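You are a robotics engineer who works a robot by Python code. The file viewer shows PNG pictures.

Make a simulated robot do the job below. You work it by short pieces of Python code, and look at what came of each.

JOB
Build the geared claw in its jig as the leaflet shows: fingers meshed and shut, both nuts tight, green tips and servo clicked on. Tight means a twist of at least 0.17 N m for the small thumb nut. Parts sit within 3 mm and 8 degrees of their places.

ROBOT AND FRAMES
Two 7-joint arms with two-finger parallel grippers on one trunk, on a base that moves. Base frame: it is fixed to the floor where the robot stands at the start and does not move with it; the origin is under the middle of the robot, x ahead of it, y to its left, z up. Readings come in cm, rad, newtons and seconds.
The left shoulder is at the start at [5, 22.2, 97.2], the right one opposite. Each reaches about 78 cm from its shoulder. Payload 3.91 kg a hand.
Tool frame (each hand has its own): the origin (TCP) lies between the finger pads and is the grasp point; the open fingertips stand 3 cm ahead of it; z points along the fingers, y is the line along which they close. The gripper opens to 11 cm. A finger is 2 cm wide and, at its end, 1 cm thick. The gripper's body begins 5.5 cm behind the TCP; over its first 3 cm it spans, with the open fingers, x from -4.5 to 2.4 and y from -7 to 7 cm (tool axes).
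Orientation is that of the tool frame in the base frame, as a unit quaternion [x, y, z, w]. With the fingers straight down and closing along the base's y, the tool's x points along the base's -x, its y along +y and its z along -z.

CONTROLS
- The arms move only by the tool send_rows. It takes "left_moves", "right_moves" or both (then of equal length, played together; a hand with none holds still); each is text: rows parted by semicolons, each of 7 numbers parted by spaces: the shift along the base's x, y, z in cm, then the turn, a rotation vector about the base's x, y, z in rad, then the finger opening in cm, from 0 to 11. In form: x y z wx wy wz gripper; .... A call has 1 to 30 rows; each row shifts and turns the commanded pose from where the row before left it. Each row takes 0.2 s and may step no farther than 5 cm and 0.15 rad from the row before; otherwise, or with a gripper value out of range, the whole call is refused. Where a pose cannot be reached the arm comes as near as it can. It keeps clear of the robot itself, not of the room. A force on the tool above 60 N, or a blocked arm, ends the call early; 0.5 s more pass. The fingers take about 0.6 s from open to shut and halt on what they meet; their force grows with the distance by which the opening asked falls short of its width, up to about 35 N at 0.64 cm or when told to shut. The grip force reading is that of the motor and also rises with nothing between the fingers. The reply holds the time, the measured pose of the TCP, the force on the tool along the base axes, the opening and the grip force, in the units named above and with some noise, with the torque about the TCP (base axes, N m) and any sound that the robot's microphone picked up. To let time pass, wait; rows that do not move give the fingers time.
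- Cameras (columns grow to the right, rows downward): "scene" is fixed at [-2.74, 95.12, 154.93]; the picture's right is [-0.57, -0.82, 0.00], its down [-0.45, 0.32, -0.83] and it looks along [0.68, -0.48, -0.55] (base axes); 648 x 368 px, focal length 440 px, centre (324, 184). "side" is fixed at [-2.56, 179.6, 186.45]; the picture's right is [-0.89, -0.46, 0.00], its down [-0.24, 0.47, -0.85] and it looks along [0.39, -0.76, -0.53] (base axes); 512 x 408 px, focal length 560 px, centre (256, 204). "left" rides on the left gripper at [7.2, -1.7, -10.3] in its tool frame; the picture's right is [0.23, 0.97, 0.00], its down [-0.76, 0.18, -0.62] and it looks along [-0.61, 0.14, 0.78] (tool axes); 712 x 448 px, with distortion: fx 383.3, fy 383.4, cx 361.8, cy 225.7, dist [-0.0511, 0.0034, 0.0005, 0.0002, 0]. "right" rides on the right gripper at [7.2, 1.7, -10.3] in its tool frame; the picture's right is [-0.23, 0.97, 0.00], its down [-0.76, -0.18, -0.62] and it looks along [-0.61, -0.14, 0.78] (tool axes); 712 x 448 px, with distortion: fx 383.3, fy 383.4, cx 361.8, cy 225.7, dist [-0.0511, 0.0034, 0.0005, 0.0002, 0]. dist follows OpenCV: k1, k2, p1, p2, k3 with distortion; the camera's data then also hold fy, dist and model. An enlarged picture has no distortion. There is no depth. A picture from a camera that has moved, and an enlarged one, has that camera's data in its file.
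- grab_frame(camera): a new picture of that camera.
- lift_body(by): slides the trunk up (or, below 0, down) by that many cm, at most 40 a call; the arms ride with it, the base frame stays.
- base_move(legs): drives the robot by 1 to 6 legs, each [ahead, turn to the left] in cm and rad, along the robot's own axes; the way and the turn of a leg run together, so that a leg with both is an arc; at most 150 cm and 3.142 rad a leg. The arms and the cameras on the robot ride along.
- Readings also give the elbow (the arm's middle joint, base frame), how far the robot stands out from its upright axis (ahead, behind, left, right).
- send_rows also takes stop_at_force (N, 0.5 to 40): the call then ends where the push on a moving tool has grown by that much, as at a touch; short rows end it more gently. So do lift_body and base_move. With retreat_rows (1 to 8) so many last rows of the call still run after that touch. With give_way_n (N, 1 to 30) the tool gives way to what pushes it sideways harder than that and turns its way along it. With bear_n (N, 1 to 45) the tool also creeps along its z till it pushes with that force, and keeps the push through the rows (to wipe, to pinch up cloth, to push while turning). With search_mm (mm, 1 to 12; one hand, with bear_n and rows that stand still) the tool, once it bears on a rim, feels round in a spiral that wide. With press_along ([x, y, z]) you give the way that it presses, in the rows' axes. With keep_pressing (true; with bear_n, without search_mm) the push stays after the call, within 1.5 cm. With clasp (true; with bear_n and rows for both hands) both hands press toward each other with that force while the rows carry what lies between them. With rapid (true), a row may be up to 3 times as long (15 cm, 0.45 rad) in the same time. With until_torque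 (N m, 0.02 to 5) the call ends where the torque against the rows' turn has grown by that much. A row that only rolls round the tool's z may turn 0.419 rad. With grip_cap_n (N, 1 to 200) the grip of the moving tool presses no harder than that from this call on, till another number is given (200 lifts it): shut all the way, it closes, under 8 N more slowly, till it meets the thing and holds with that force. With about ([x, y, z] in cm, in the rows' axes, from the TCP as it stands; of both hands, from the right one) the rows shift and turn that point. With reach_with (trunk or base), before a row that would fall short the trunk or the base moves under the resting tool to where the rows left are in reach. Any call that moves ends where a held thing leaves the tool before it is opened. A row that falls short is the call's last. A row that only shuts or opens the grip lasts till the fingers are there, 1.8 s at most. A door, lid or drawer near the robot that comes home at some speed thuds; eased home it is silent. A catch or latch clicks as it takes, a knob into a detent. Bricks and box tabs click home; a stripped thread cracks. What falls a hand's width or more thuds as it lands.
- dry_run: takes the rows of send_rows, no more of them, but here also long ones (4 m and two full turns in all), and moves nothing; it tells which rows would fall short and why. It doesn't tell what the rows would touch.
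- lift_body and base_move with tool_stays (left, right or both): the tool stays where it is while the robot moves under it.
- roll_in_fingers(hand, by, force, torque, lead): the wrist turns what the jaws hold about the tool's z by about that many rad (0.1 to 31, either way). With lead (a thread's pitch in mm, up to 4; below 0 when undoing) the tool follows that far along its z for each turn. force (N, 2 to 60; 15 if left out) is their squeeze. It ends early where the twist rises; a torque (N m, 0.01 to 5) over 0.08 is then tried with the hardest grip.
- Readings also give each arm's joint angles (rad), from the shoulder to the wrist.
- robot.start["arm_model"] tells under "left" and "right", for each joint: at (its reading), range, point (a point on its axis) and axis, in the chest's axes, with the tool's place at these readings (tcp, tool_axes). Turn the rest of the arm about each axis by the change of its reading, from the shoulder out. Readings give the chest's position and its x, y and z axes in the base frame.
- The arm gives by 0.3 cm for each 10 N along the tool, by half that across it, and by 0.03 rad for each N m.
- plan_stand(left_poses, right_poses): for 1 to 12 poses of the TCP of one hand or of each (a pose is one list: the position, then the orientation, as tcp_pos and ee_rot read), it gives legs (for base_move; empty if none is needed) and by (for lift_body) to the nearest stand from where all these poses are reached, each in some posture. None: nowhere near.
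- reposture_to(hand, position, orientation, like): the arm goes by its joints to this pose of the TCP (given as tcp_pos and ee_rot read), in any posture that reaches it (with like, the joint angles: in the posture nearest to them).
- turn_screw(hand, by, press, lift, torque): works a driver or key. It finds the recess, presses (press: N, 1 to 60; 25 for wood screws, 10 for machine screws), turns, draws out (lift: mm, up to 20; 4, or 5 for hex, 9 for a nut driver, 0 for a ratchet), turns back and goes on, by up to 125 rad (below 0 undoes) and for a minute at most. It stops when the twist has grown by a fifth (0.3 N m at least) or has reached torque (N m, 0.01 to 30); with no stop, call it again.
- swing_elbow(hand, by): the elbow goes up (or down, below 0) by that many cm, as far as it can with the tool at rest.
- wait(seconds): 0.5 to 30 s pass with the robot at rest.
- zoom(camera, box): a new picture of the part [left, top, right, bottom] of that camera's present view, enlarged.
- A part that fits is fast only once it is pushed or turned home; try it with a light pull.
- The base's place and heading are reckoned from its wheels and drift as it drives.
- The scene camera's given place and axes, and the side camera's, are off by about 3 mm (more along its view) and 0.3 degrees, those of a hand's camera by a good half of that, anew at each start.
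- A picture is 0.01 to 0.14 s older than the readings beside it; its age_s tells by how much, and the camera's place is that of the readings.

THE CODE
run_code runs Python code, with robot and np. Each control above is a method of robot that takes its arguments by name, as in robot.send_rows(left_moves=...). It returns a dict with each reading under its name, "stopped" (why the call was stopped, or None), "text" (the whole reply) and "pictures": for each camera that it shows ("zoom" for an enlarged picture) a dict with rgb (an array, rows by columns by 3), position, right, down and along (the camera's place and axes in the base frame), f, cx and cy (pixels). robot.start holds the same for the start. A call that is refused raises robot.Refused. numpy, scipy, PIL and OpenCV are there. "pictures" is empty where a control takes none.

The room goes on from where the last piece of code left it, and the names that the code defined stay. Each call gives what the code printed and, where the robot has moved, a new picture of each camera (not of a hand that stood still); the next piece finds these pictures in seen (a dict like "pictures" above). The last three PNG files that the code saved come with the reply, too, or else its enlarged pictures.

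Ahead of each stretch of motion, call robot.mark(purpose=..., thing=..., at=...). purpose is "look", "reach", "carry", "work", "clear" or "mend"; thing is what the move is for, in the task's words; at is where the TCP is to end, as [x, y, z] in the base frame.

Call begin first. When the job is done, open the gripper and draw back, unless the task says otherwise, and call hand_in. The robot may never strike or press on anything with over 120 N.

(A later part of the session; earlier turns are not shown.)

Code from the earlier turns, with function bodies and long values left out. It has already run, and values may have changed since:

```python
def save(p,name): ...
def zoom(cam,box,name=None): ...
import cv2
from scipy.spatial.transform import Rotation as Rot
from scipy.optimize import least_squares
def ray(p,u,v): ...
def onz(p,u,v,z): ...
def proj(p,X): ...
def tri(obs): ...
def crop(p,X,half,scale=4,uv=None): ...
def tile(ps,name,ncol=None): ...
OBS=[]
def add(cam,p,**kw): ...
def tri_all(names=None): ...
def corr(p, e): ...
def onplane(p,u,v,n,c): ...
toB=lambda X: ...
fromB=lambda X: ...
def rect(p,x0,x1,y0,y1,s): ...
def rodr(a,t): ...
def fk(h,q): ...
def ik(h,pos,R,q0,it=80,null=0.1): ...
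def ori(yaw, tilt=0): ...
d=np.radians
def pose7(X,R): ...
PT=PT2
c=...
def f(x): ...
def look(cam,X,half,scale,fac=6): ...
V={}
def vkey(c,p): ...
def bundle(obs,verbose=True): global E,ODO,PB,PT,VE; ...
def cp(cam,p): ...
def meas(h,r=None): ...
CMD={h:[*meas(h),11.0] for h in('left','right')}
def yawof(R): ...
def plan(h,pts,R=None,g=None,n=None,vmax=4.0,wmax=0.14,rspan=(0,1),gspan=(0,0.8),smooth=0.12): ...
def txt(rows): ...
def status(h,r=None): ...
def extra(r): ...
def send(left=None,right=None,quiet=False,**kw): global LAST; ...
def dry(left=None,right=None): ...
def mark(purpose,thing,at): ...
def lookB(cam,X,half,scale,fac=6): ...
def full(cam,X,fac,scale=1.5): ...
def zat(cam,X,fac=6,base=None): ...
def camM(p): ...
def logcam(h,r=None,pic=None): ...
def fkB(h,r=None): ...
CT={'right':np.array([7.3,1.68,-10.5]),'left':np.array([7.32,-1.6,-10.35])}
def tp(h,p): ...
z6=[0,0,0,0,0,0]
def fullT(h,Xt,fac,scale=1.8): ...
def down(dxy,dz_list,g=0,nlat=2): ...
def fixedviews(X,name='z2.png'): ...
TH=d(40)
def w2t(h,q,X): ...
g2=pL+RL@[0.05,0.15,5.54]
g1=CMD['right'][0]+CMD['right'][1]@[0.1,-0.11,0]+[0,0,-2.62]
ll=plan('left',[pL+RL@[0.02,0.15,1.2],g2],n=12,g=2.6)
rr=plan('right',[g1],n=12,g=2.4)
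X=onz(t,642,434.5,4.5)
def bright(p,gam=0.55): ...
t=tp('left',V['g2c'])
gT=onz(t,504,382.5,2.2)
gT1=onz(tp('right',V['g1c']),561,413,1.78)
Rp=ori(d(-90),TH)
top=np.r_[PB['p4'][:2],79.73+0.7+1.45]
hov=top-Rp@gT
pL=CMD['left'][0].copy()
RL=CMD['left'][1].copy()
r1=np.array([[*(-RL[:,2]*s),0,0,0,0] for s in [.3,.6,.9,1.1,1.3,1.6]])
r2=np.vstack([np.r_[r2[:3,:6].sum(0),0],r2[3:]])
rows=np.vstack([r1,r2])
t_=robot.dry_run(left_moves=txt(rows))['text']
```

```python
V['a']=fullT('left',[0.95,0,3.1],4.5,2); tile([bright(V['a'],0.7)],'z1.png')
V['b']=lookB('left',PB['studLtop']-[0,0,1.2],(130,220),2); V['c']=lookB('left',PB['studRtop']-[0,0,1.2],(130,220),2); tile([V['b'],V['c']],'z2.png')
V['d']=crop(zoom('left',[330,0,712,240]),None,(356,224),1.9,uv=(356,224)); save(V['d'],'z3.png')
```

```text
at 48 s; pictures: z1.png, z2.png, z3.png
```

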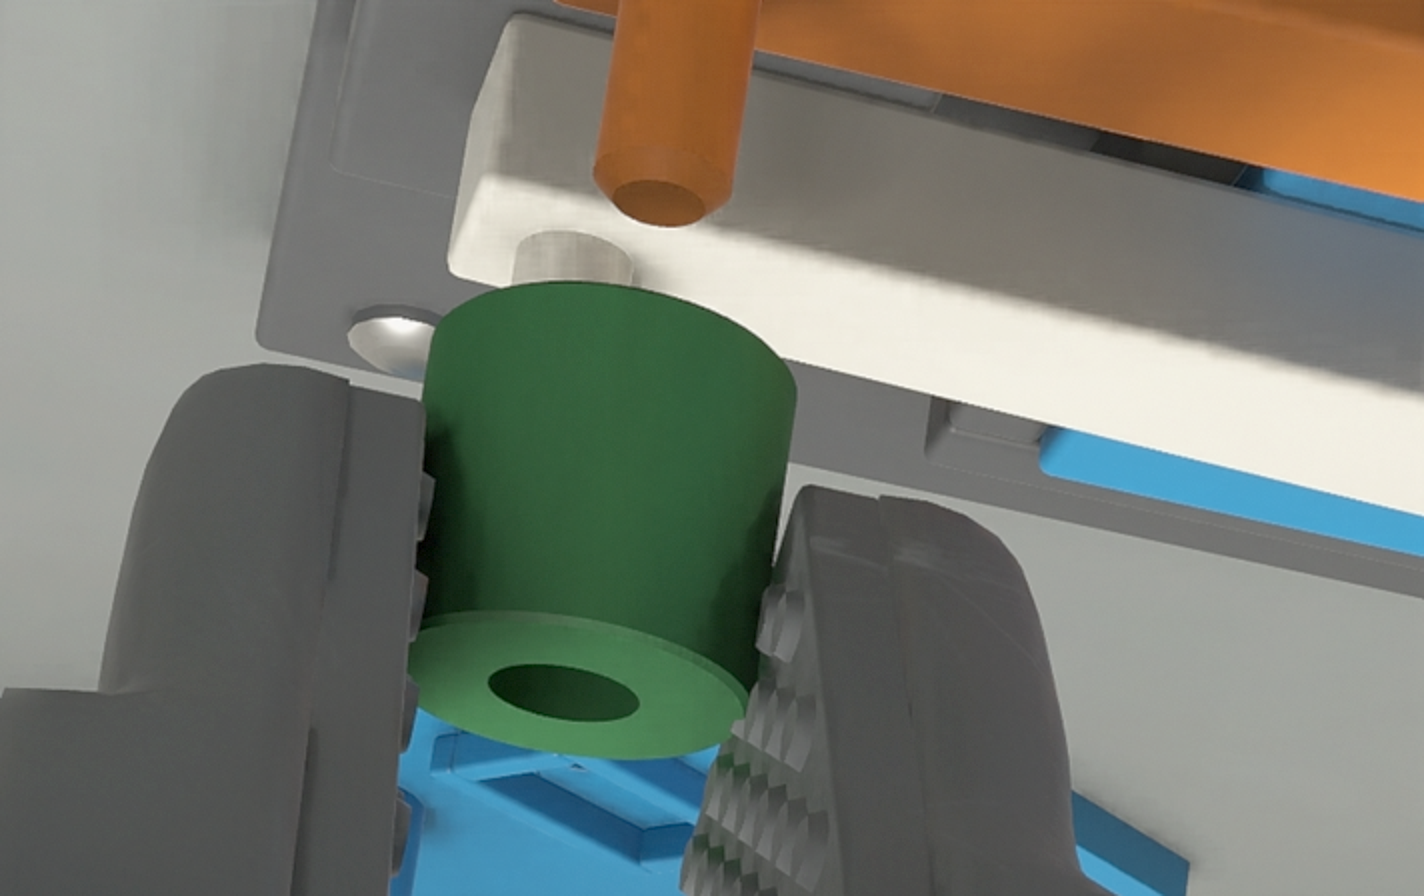

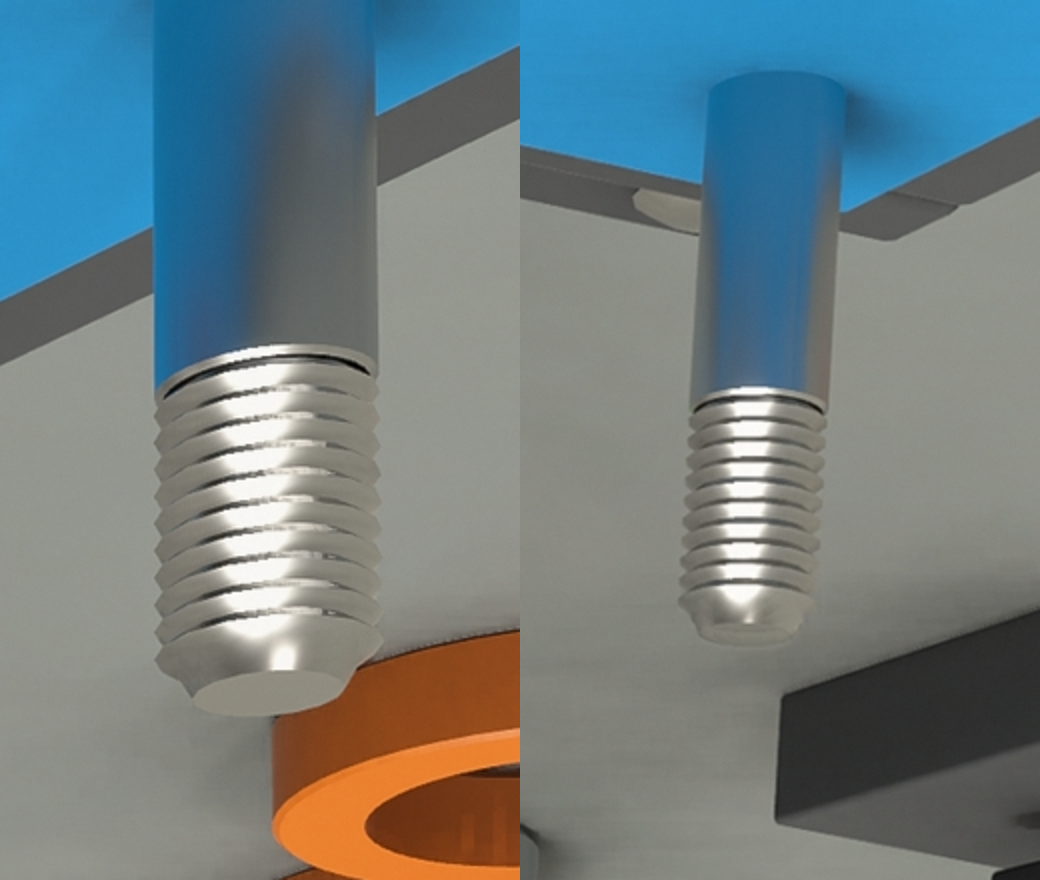

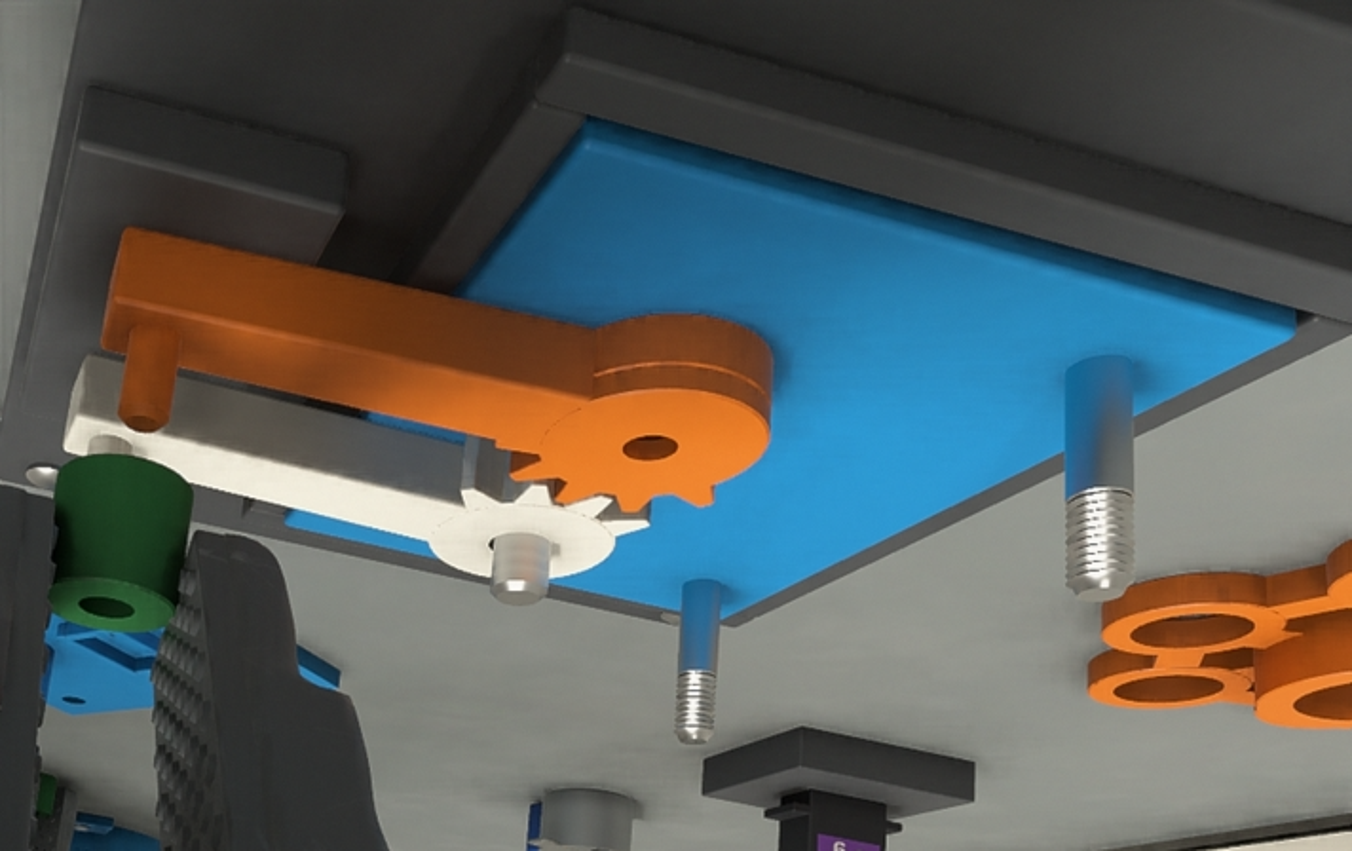

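```python
from scipy.ndimage import map_coordinates, gaussian_filter
def edgepts(p,uv,nrm,rng=8,sig=1.2):
    if '_g' not in p: p['_g']=np.stack([gaussian_filter(p['rgb'][...,k].astype(float),sig) for k in range(3)])
    s=np.arange(-rng,rng+.01,0.25); out=[];st=[]
    for a,n in zip(uv,nrm):
        xy=a+s[:,None]*n-0.5
        I=np.stack([map_coordinates(p['_g'][k],[xy[:,1],xy[:,0]],order=1,mode='nearest') for k in range(3)],1)
        g=gaussian_filter(np.linalg.norm(np.gradient(I,axis=0),axis=1),2); i=g.argmax(); out.append(a+s[i]*n); st.append(g[i]*4)
    return np.array(out),np.array(st)
def add(cam,p,**kw):
    for n,(u,v) in kw.items(): OBS.append((n,cam,{k:x for k,x in p.items() if k not in('rgb','_g')},u,v))
def ellipse(p,c,a,b,ang=0,rng=7,arc=(0,360)):
    """refine an ellipse on the picture's edges; gives centre, half axes"""
    for it in range(3):
        th=np.radians(np.linspace(*arc,72,endpoint=False)); Rm=np.array([[np.cos(d(ang)),-np.sin(d(ang))],[np.sin(d(ang)),np.cos(d(ang))]])
        uv=np.c_[a*np.cos(th),b*np.sin(th)]@Rm.T+c; nr=np.c_[np.cos(th)/a,np.sin(th)/b]@Rm.T; nr/=np.linalg.norm(nr,axis=1)[:,None]
        e,st=edgepts(p,uv,nr,rng if it==0 else 3)
        def rs(x):
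            Rm=np.array([[np.cos(x[4]),-np.sin(x[4])],[np.sin(x[4]),np.cos(x[4])]]); w=(e-x[:2])@Rm
            rr=np.hypot(w[:,0]/x[2],w[:,1]/x[3]); return (rr-1)*rr/np.hypot(w[:,0]/x[2]**2,w[:,1]/x[3]**2)
        x=least_squares(rs,[*c,a+.01,b,d(ang)],loss='cauchy',f_scale=0.7).x; c,a,b,ang=x[:2],x[2],x[3],np.degrees(x[4])
    return c,a,b,ang,e
print(ellipse(V['a'],(564,692),76,27,8)[:4],ellipse(V['a'],(659,203),47,21,8,4)[:4])
add('left',V['a'],p4=(659,203),bpFR=(1037,472))
add('left',V['d'],h3=(650.5,447),bpFL=(582,137),bpBL=(1297,333),blkFL=(78,141),blkBL=(345,209))
add('left',V['g2d'],longTop=(902,483)); add('left',V['b'],studLtop=(270.5,693)); add('left',V['c'],studRtop=(746.5-520,634))
bundle(OBS)
for n in ['p4','wp4','h3','studLtop','studRtop']: print(n,PB[n])
q=cp('left',V['a'])
yl=np.arange(360,395,4.); eL,_=edgepts(V['a'],np.c_[428-(yl-360)*0.13,yl],np.tile([1.,0],(len(yl),1)),5)
yr=np.arange(405,540,5.); eR,_=edgepts(V['a'],np.c_[796-(yr-405)*0.13,yr],np.tile([1.,0],(len(yr),1)),5)
az=lambda e:np.array([np.arctan2(*toB(ray(q,*x)[1])[1::-1]) for x in e])
aL,aR=az(eL),az(eR); print(aL.std(),aR.std(),np.polyfit(yr,aR,1)[0]*q['f'])
half=abs(aL.mean()-aR.mean())/2; am=(aL.mean()+aR.mean())/2; o=toB(q['position'])
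for r_ in(0.795,0.8): print(r_,o[:2]+r_/np.sin(half)*np.array([np.cos(am),np.sin(am)]))
def t2w(h,q,X):
    t=tp(h,q); return toB(q['position']+camM(q)@(camM(t).T@(X-CT[h])))
print('by pick geometry',t2w('left',q,onz(tp('left',V['a']),564,692,2.2)))
```

```text
(array([563.748, 693.033]), np.float64(76.61421592456001), np.float64(26.685461031207037), np.float64(9.136892838506874)) (array([659.093, 203.668]), np.float64(47.072740749449395), np.float64(22.736423111262273), np.float64(9.474910339586081))
rms 0.47 odo [-0.153  0.087 -0.005] worst [('bpFR', 'left', np.float64(2.2)), ('bpFL', 'left', np.float64(1.9)), ('bpFR', 'right', np.float64(-1.9))]
scene [-0.243  0.247  0.254] [ 0.014  0.206 -0.175]
side [-0.129  0.075 -0.326] [-0.143  0.013 -0.023]
left [-0.054 -0.004  0.086] [-0.28  -0.117 -0.041]
right [-0.079  0.055  0.119] [-0.034  0.162 -0.037]
p4 [69.492 22.031 79.555]
wp4 [69.451 19.216 79.57 ]
h3 [75.715 22.192 78.447]
studLtop [79.911 24.267 80.2  ]
studRtop [79.944 17.039 80.196]
3.36007053997286e-05 4.5024249541809316e-05 0.000796666231809824
0.795 [69.429 21.932]
0.8 [69.439 21.847]
by pick geometry [69.428 21.957 81.8  ]
at 48 s; pictures: none, as the robot has not moved
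```

```python
c0=CMD['left'][0].copy(); m0=meas('left')[0]
mark('carry','green tip',c0+[.06,.11,-1.9])
send(left=down([0.06,0.11],[.25,.25,.15,.15,.15,.15,.15,.15,.15,.15,.1,.1]),stop_at_force=4); logcam('left')
print(meas('left')[0]-m0)
V['a']=fullT('left',[1.2,0.5,3.3],3.2); tile([bright(V['a'],0.7)],'z1.png')
```

```text
left t 49.3 pos [69.619 23.433 83.17 ] cmd [69.619 23.433 83.17 ] yaw -89.69 zaxis [ 0.005 -0.645 -0.764] F [-0.2 -0.1  1.1] T [0.03 0.   0.01] w 1.46 gf 35.2 
   q [1.452, 1.353, -1.998, 2.334, 1.702, -0.642, -0.848] elbow [ 55.3  58.1 108.7] chest z 110.51
  > left joints allow a turn about the tool's z of: [2.094, -3.84]
  > stopped in row 4 (left hand): the force on the tool changed by as much as was asked; the commanded pose now lies on the row's line, as far along as the tool got
  STOPPED: stopped in row 4 (left hand): the force on the tool changed by as much as was asked; the commanded pose now lies on the row's line, as far along as the tool got
[-0.014 -0.017 -0.49 ]
at 49 s; pictures: scene, left, side, z1.png
```

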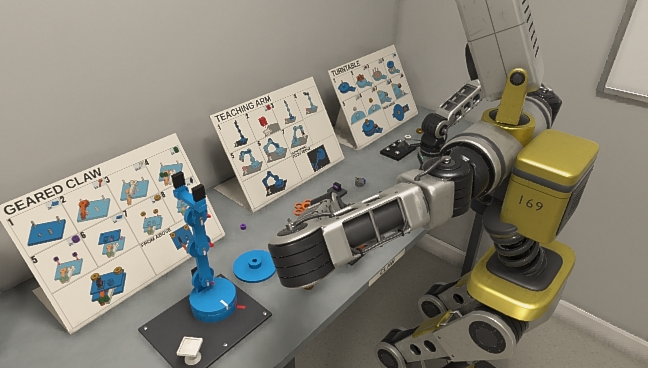

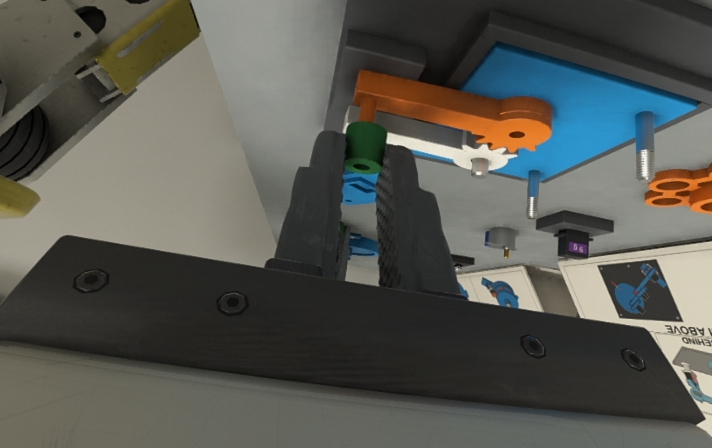

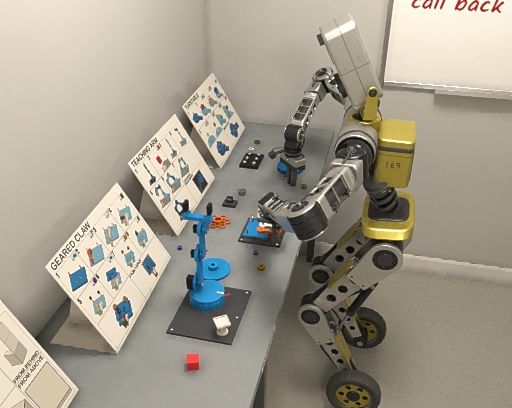

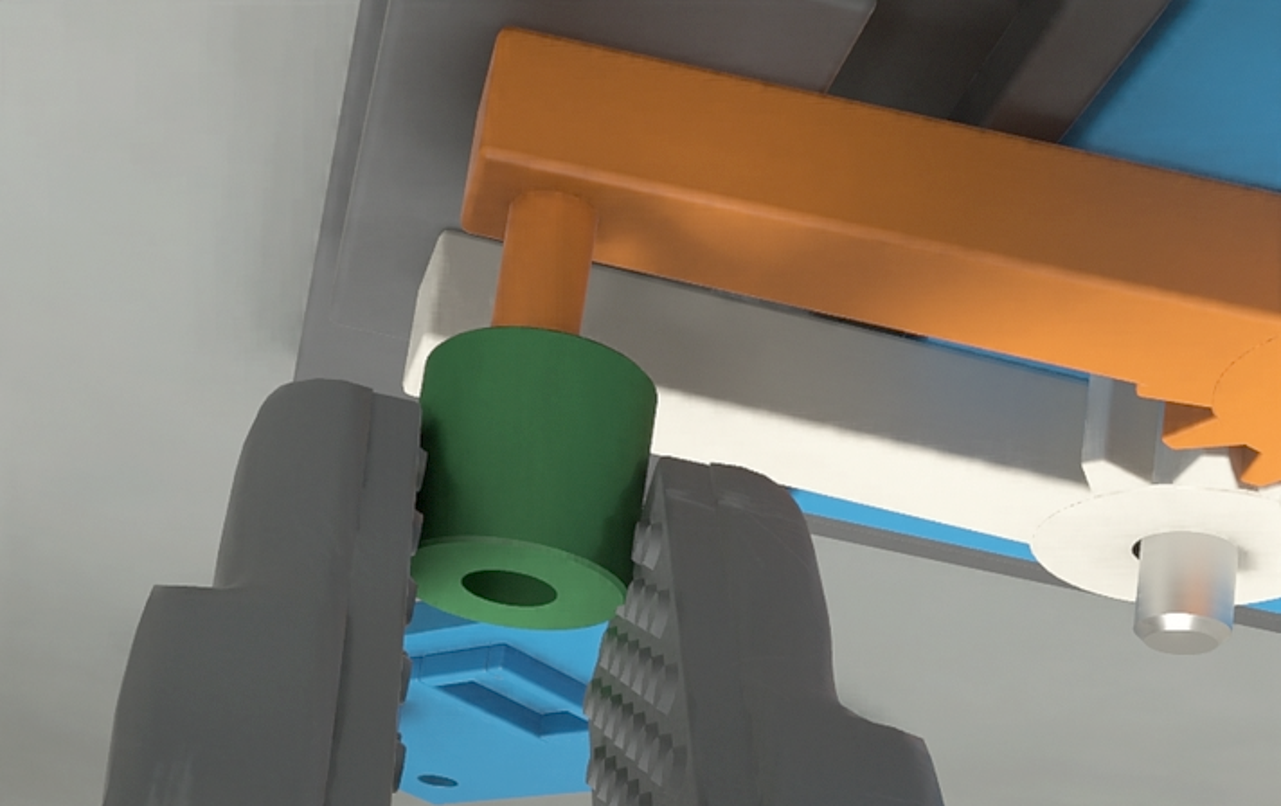

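```python
def cylpts(q,x,spec):
    """x: top centre(3), two tilts, height, outer r, hole r  (world frame). gives picture points and normals"""
    c=x[:3]; ax=Rot.from_rotvec([x[3],x[4],0]).apply([0,0,1.]); Hc,ro,ri=x[5:8]
    e1=q['position']-c; e1=e1-ax*(e1@ax); D_=np.linalg.norm(e1); e1/=D_; e2=np.cross(ax,e1)
    P=[];P2=[]
    for kind,a0,a1,m in spec:
        s=np.linspace(a0,a1,m)
        for ds,out in((0,P),(1e-3,P2)):
            if kind in('hole','top','bot'):
                th=np.radians(s)+ds; r_=ri if kind=='hole' else ro-0.008
                out.append(c-ax*((Hc-0.008) if kind=='bot' else 0.008*(kind=='top'))+r_*(np.cos(th)[:,None]*e1+np.sin(th)[:,None]*e2))
            else:
                th=np.arccos(ro/D_)*(1 if kind=='s+' else -1)
                out.append(c-ax*(Hc*(s+ds))[:,None]+ro*(np.cos(th)*e1+np.sin(th)*e2))
    uv=proj(q,np.vstack(P)); tg=proj(q,np.vstack(P2))-uv; tg/=np.linalg.norm(tg,axis=1)[:,None]
    return uv,np.c_[tg[:,1],-tg[:,0]]
def cylfit(pic,q,x0,free,spec,rngs=(10,5,3,2),show=None):
    x=np.array(x0,float)
    for rg in rngs:
        uv,nr=cylpts(q,x,spec); e,st=edgepts(pic,uv,nr,rg)
        def rs(y):
            xx=x.copy(); xx[free]=y; u2,n2=cylpts(q,xx,spec); return ((u2-e)*n2).sum(1)
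        s=least_squares(rs,x[free],loss='cauchy',f_scale=max(0.7,rg/4)); x[free]=s.x
    if show:
        im=bright(pic,0.7).copy()
        for a in cylpts(q,x,spec)[0]: cv2.circle(im,(int(a[0]),int(a[1])),1,(255,0,0),-1)
        tile([im],show)
    return x,np.median(abs(s.fun))
V['b']=fullT('left',[1.1,0,3.3],4.2,2)
V['d']=crop(zoom('left',[330,0,712,240]),None,(356,224),1.9,uv=(356,224)); save(V['d'],'z3.png')
spec=[('hole',0,355,40),('top',130,230,20),('bot',-80,80,30),('s+',0.75,0.95,8),('s-',0.75,0.95,8),('top',-60,60,0)]
for key,uv in [('g2c',(504,382.5)),('g2d',(423,494)),('a',(509,588)),('b',None)]:
    q=cp('left',V[key])
    if uv: c=fromB(t2w('left',q,onz(tp('left',V[key]),*uv,2.2)))
    x,m=cylfit(V[key],q,[*c,0,0,1.5,0.8,0.335],[0,1,2,3,4,5,7],spec,show='z1.png' if key=='b' else None)
    print(key,'top',toB(x[:3]),'axis',toB(Rot.from_rotvec([x[3],x[4],0]).apply([0,0,1.])),x[5:],m,'tool',w2t('left',q,x[:3]))
```

```text
g2c top [113.06   36.248  77.51 ] axis [ 0.005 -0.     1.   ] [1.485 0.8   0.325] 0.23551117782507258 tool [ 0.111 -0.008  2.284]
g2d top [69.444 21.801 81.746] axis [0.    0.004 1.   ] [1.499 0.8   0.321] 0.24334109496335424 tool [ 0.098 -0.005  2.341]
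a top [69.481 22.029 81.234] axis [-0.     0.004  1.   ] [1.502 0.8   0.323] 0.2305182589190744 tool [ 0.095 -0.002  2.345]
b top [69.479 22.059 81.247] axis [0.    0.004 1.   ] [1.499 0.8   0.324] 0.23580860955426794 tool [ 0.11  -0.004  2.315]
at 49 s; pictures: z3.png, z1.png
```

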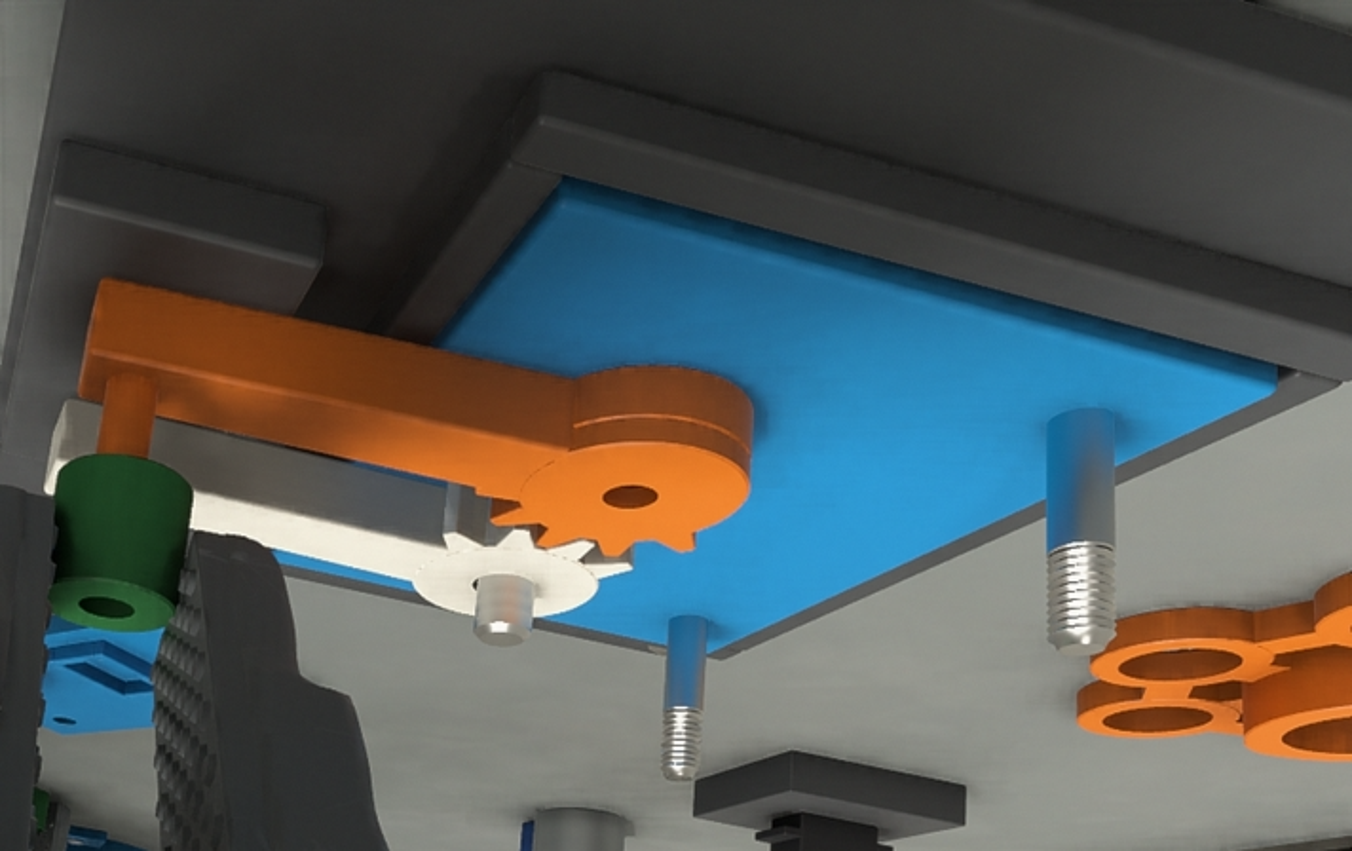

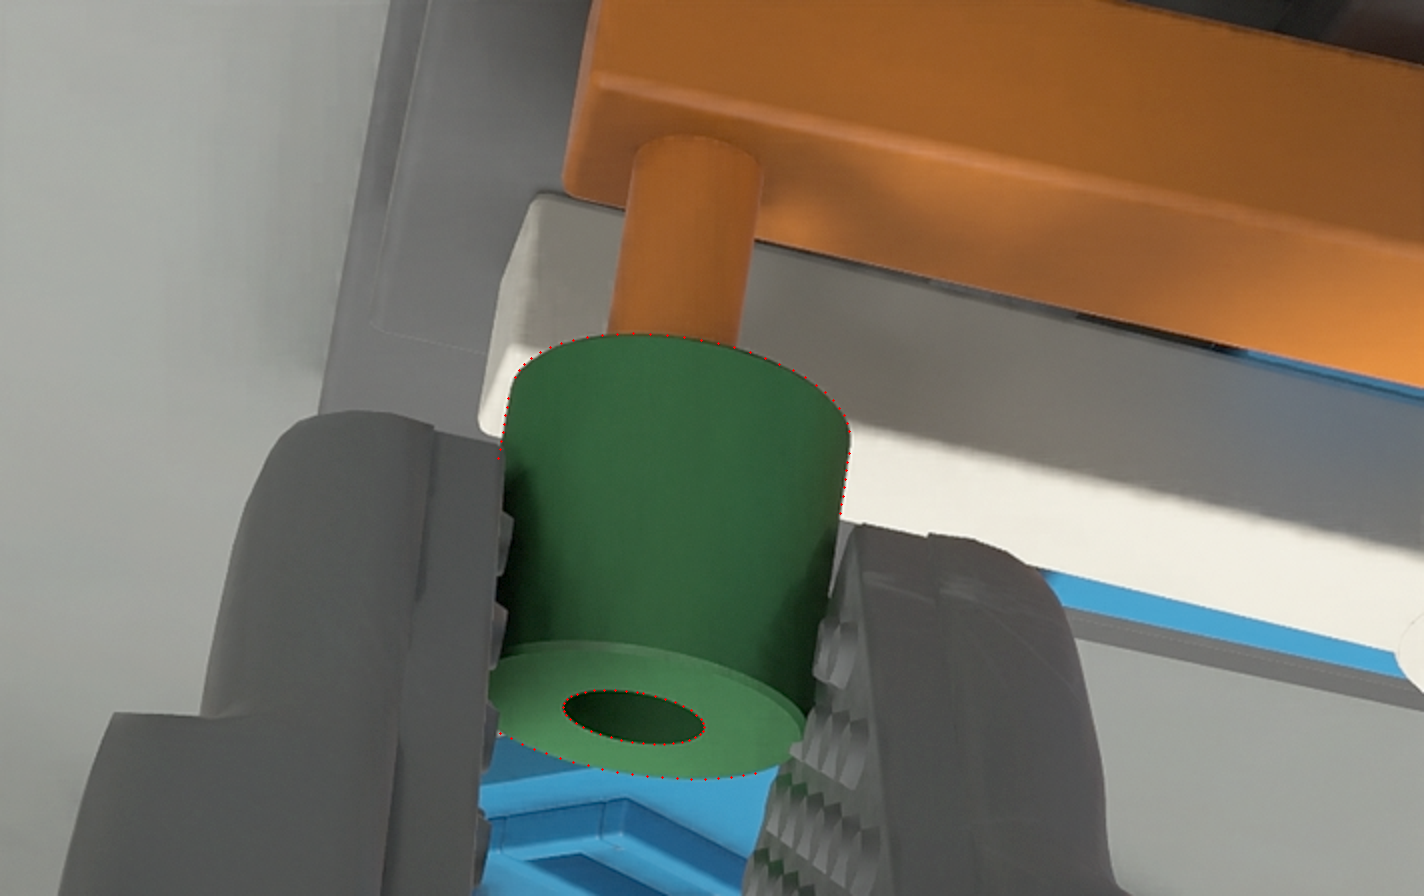

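```python
add('left',V['d'],h3=(630.5,496),bpFL=(557,197),bpBL=(1277,392),blkFL=(54,195),blkBL=(323,264),longTop=(502,638),studLtop=(1079,648),studRtop=(680,776))
bundle(OBS,False)
q=cp('left',V['b'])
x,m=cylfit(V['b'],q,[*fromB(t2w('left',q,np.array([0.11,0,2.315]))),0,0,1.5,0.8,0.324],[0,1,2],spec); print('tip',toB(x[:3]),m)
y,m=cylfit(V['b'],q,[*PT['p4'],0,0,1.1,0.3,0.2],[0,1,2],[('bot',-70,70,20),('s+',0.3,0.7,15),('s-',0.3,0.7,15)],show='z1.png'); print('peg',toB(y[:3]),m,PB['p4'])
q=cp('left',V['g2d'])
x,m=cylfit(V['g2d'],q,[*fromB(t2w('left',q,np.array([0.11,0,2.315]))),0,0,1.5,0.8,0.324],[0,1,2],spec); print('tip before',toB(x[:3]),m)
y,m=cylfit(V['g2d'],q,[*PT['p4'],0,0,1.1,0.3,0.2],[0,1,2,7],[('bot',-70,70,20),('s+',0.2,0.7,15),('s-',0.2,0.7,15),('hole',100,260,15)]); print('peg before',toB(y[:3]),y[7],m)
```

```text
tip [69.566 21.977 81.128] 0.251624654820161
peg [69.452 22.121 79.562] 0.2730615088962695 [69.485 22.047 79.541]
tip before [69.436 21.827 81.739] 0.24300836020690988
peg before [69.482 22.094 79.546] 0.23416750511318435 0.46109792786883225
at 49 s; pictures: z1.png
```

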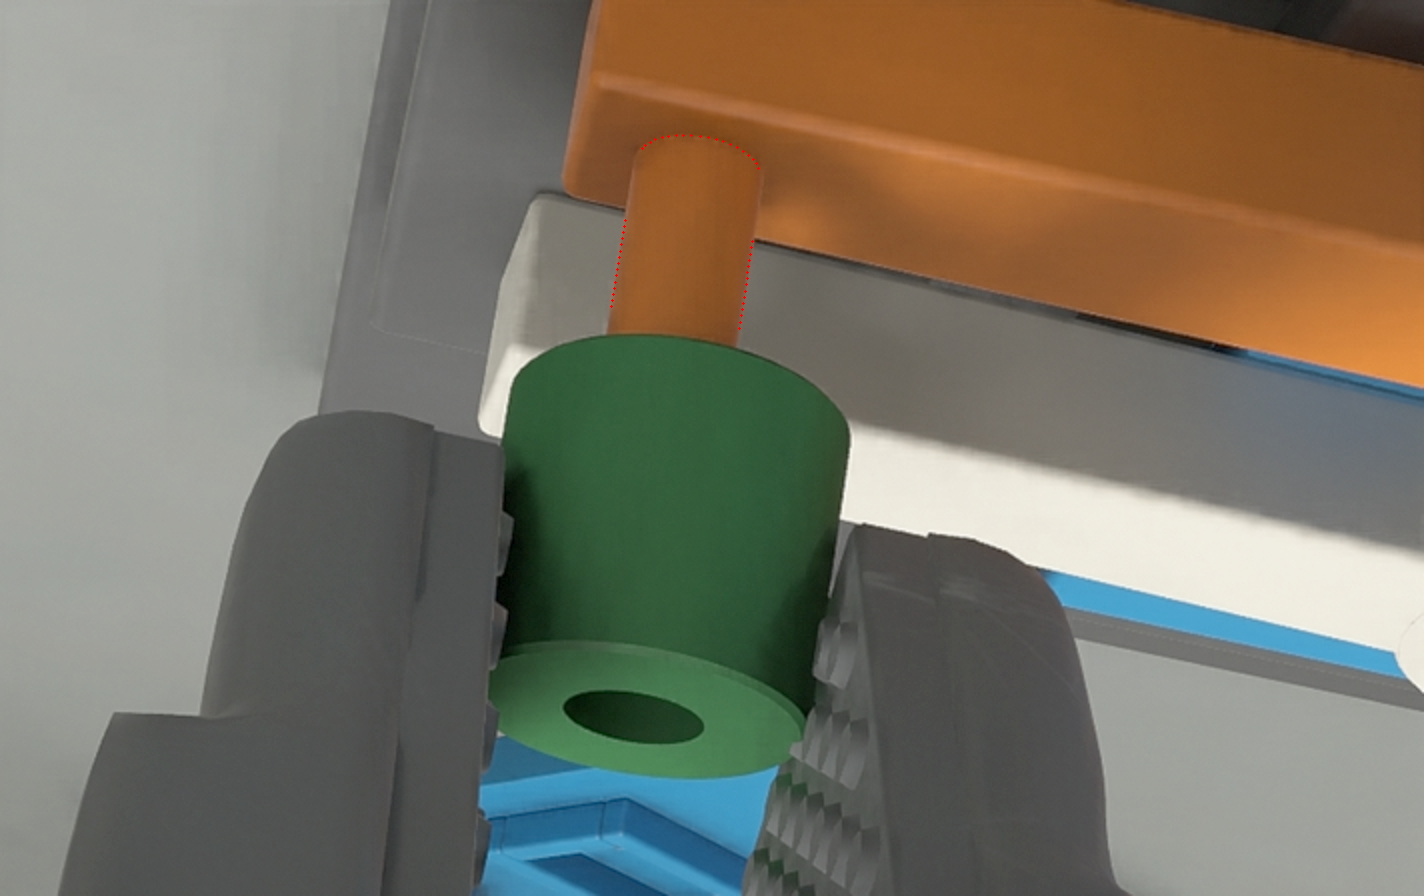

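```python
m0=meas('left')[0]
send(left=down([-0.10,0.15],[-.04,0,.05,.1,.1,.15,.15,.15,.15,.15,.1,.1]),stop_at_force=4); logcam('left')
print(meas('left')[0]-m0)
V['b']=fullT('left',[1.1,0,3.3],4.2,2); tile([bright(V['b'],0.7)],'z1.png')
```

```text
left t 51.3 pos [69.524 23.507 82.82 ] cmd [69.524 23.507 82.82 ] yaw -89.69 zaxis [ 0.005 -0.645 -0.764] F [ 0.8  0.2 -0.3] T [ 0.02 -0.01  0.02] w 1.46 gf 34.9 
   q [1.443, 1.36, -1.998, 2.335, 1.698, -0.639, -0.855] elbow [ 54.6  58.  108.5] chest z 110.51
  > left joints allow a turn about the tool's z of: [2.094, -3.84]
  > stopped in row 7 (left hand): the force on the tool changed by as much as was asked; the commanded pose now lies on the row's line, as far along as the tool got
  STOPPED: stopped in row 7 (left hand): the force on the tool changed by as much as was asked; the commanded pose now lies on the row's line, as far along as the tool got
[-0.095  0.074 -0.35 ]
at 51 s; pictures: scene, side, z1.png
```

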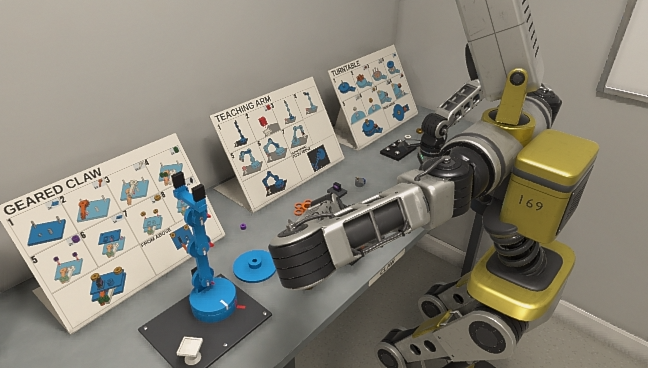

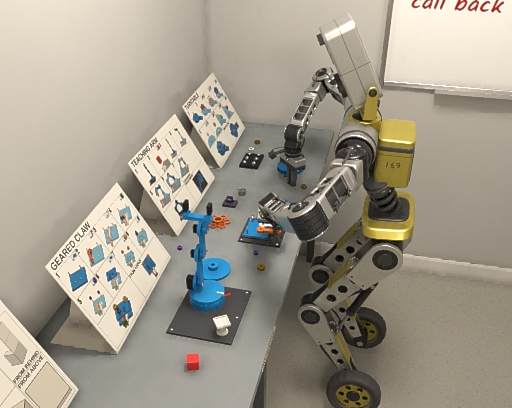

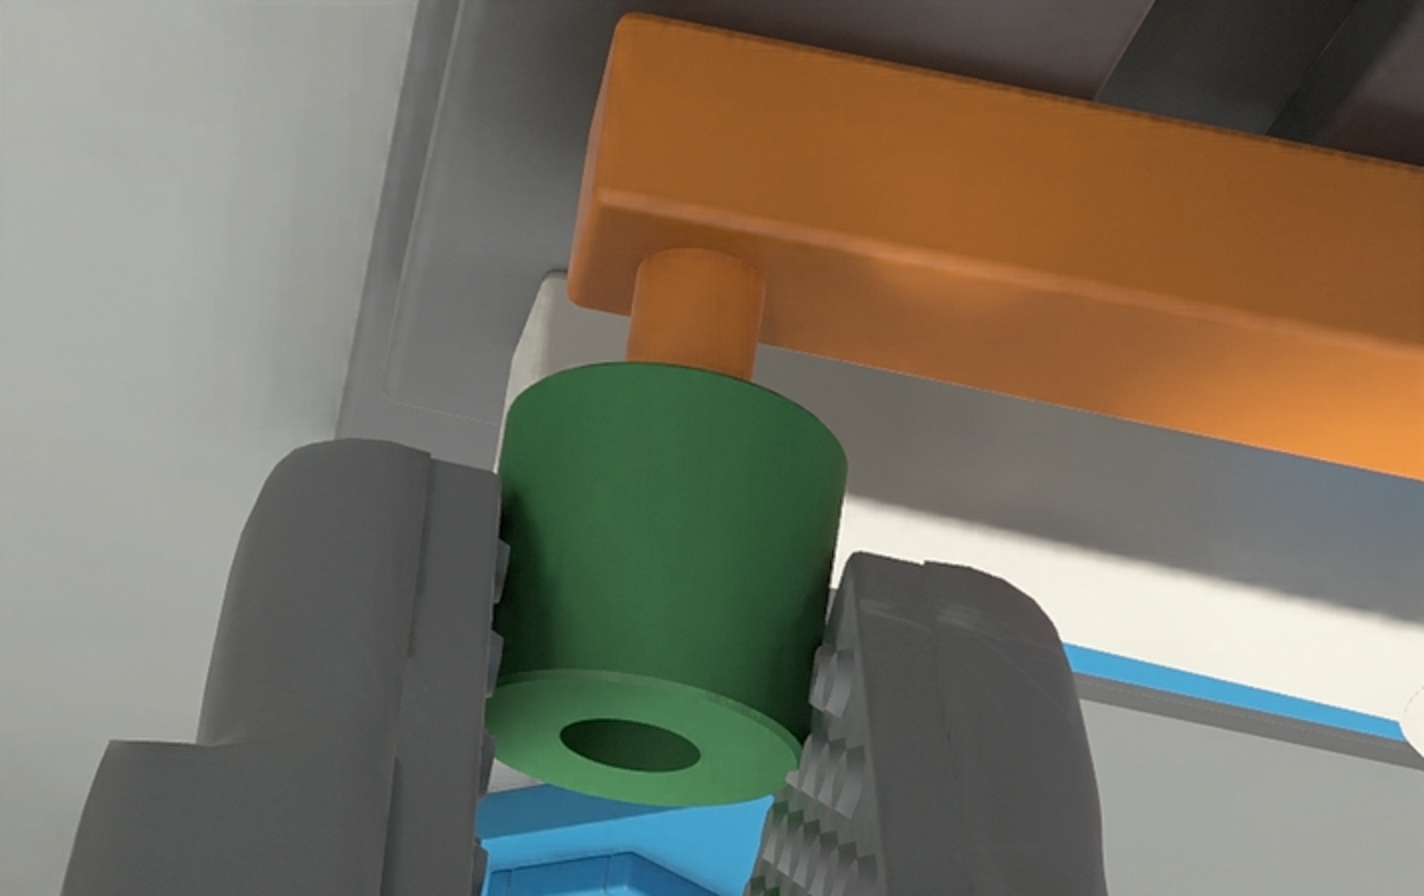

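```python
m0=meas('left')[0]
mark('work','green tip',CMD['left'][0]+[0,0,-.78])
send(left=down([0,0],[.15]*8),stop_at_force=20); logcam('left')
print(meas('left')[0]-m0)
V['b']=fullT('left',[1.1,0,3.3],4.2,2); tile([bright(V['b'],0.7)],'z1.png')
```

```text
left t 53.3 pos [69.434 23.477 82.04 ] cmd [69.524 23.507 81.62 ] yaw -89.60 zaxis [ 0.009 -0.649 -0.761] F [3.2 0.9 5.8] T [-0.09 -0.08  0.01] w 1.46 gf 35.3 
   q [1.417, 1.351, -2.007, 2.32, 1.682, -0.607, -0.869] elbow [ 55.   58.1 108.2] chest z 110.51
  > left joints allow a turn about the tool's z of: [2.094, -3.84]
  > heard: snap
[-0.089 -0.03  -0.78 ]
at 53 s; pictures: scene, left, side, z1.png
```

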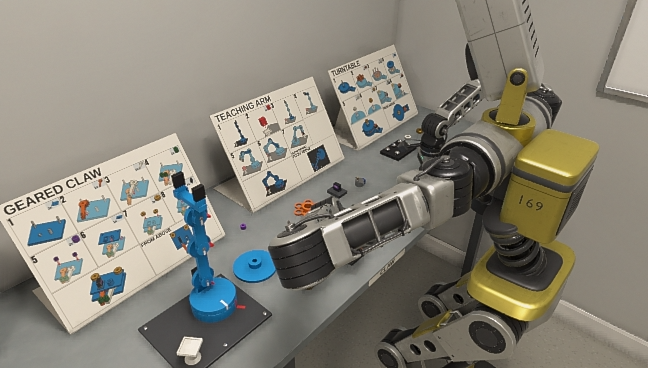

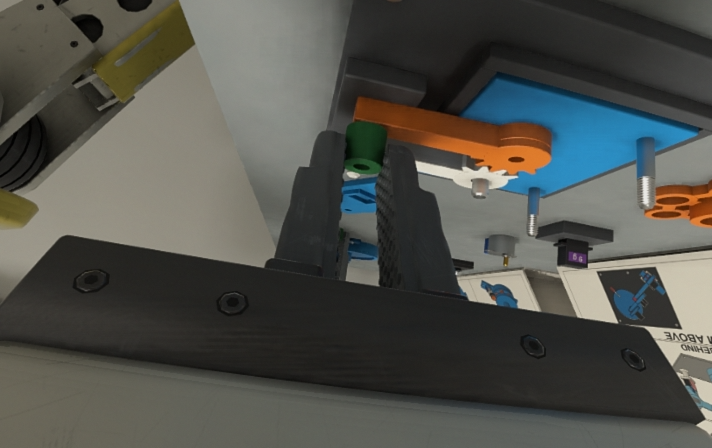

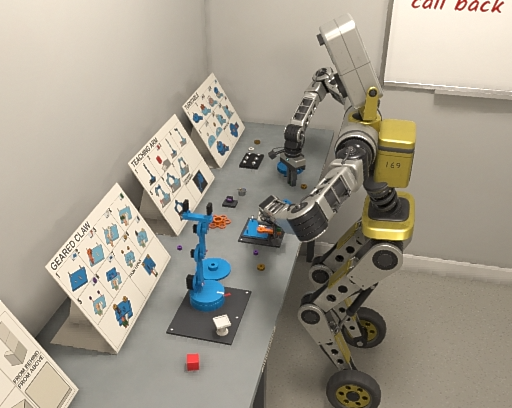

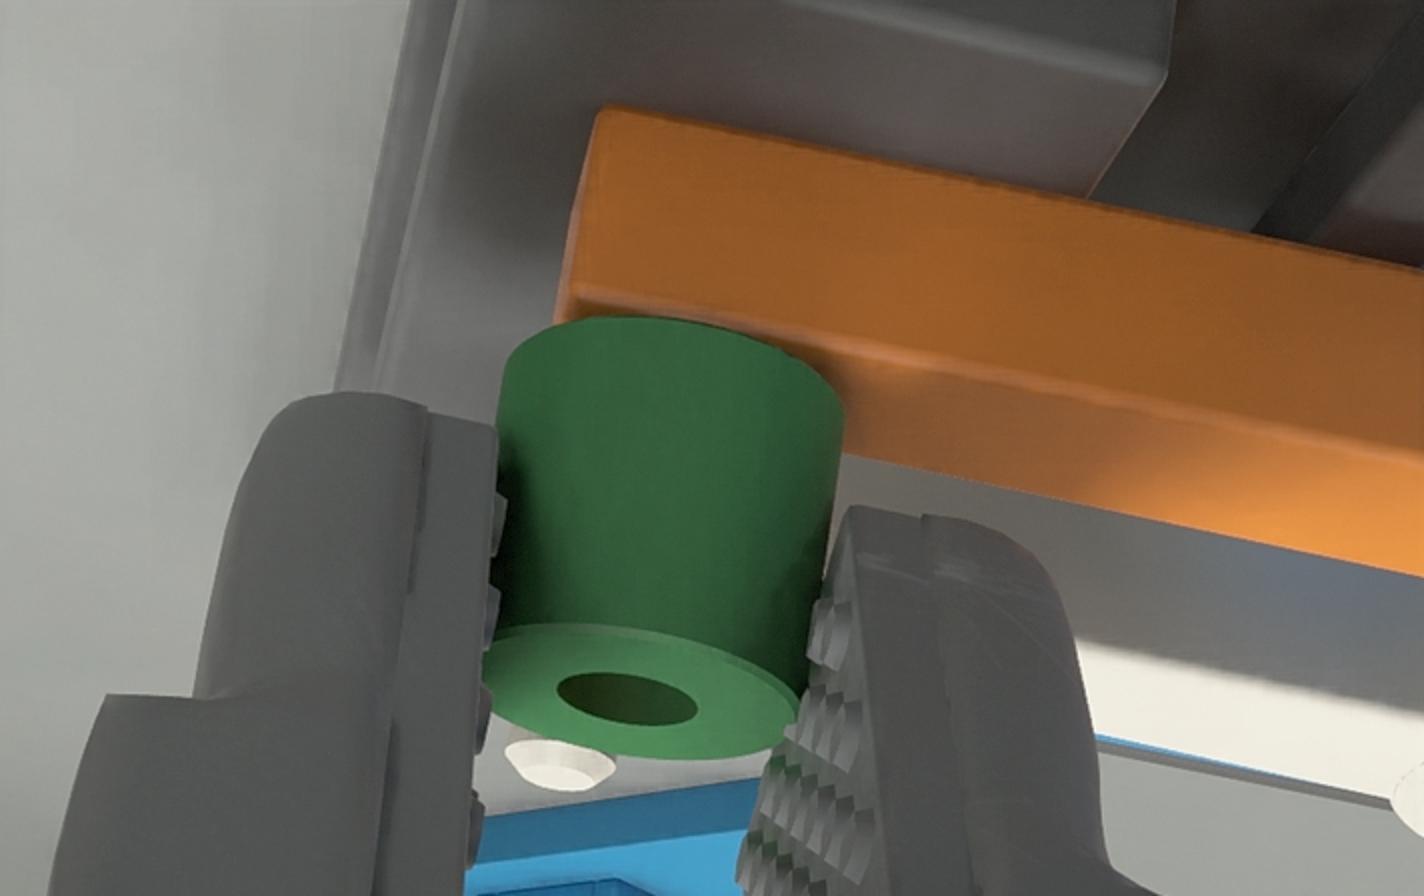

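```python
send(left=down([0.03,0],[.1]*5),stop_at_force=10); logcam('left')
print(meas('left')[0]-m0)
V['b']=fullT('left',[1.1,0,3.3],4.2,2); tile([bright(V['b'],0.7)],'z1.png')
V['d']=crop(zoom('left',[330,0,712,240]),None,(356,224),1.9,uv=(356,224)); save(V['d'],'z3.png')
```

```text
left t 54.9 pos [69.548 23.522 81.95 ] cmd [69.548 23.522 81.95 ] yaw -89.54 zaxis [ 0.007 -0.643 -0.766] F [0.8 0.2 0.5] T [-0.02 -0.04 -0.01] w 1.46 gf 35.0 
   q [1.415, 1.346, -2.002, 2.318, 1.682, -0.614, -0.862] elbow [ 55.2  58.3 108.2] chest z 110.5
  > left joints allow a turn about the tool's z of: [2.094, -3.84]
  > stopped in row 5 (left hand): the force on the tool changed by as much as was asked; the commanded pose now lies on the row's line, as far along as the tool got
  STOPPED: stopped in row 5 (left hand): the force on the tool changed by as much as was asked; the commanded pose now lies on the row's line, as far along as the tool got
[ 0.024  0.015 -0.87 ]
at 55 s; pictures: scene, side, z1.png, z3.png
```

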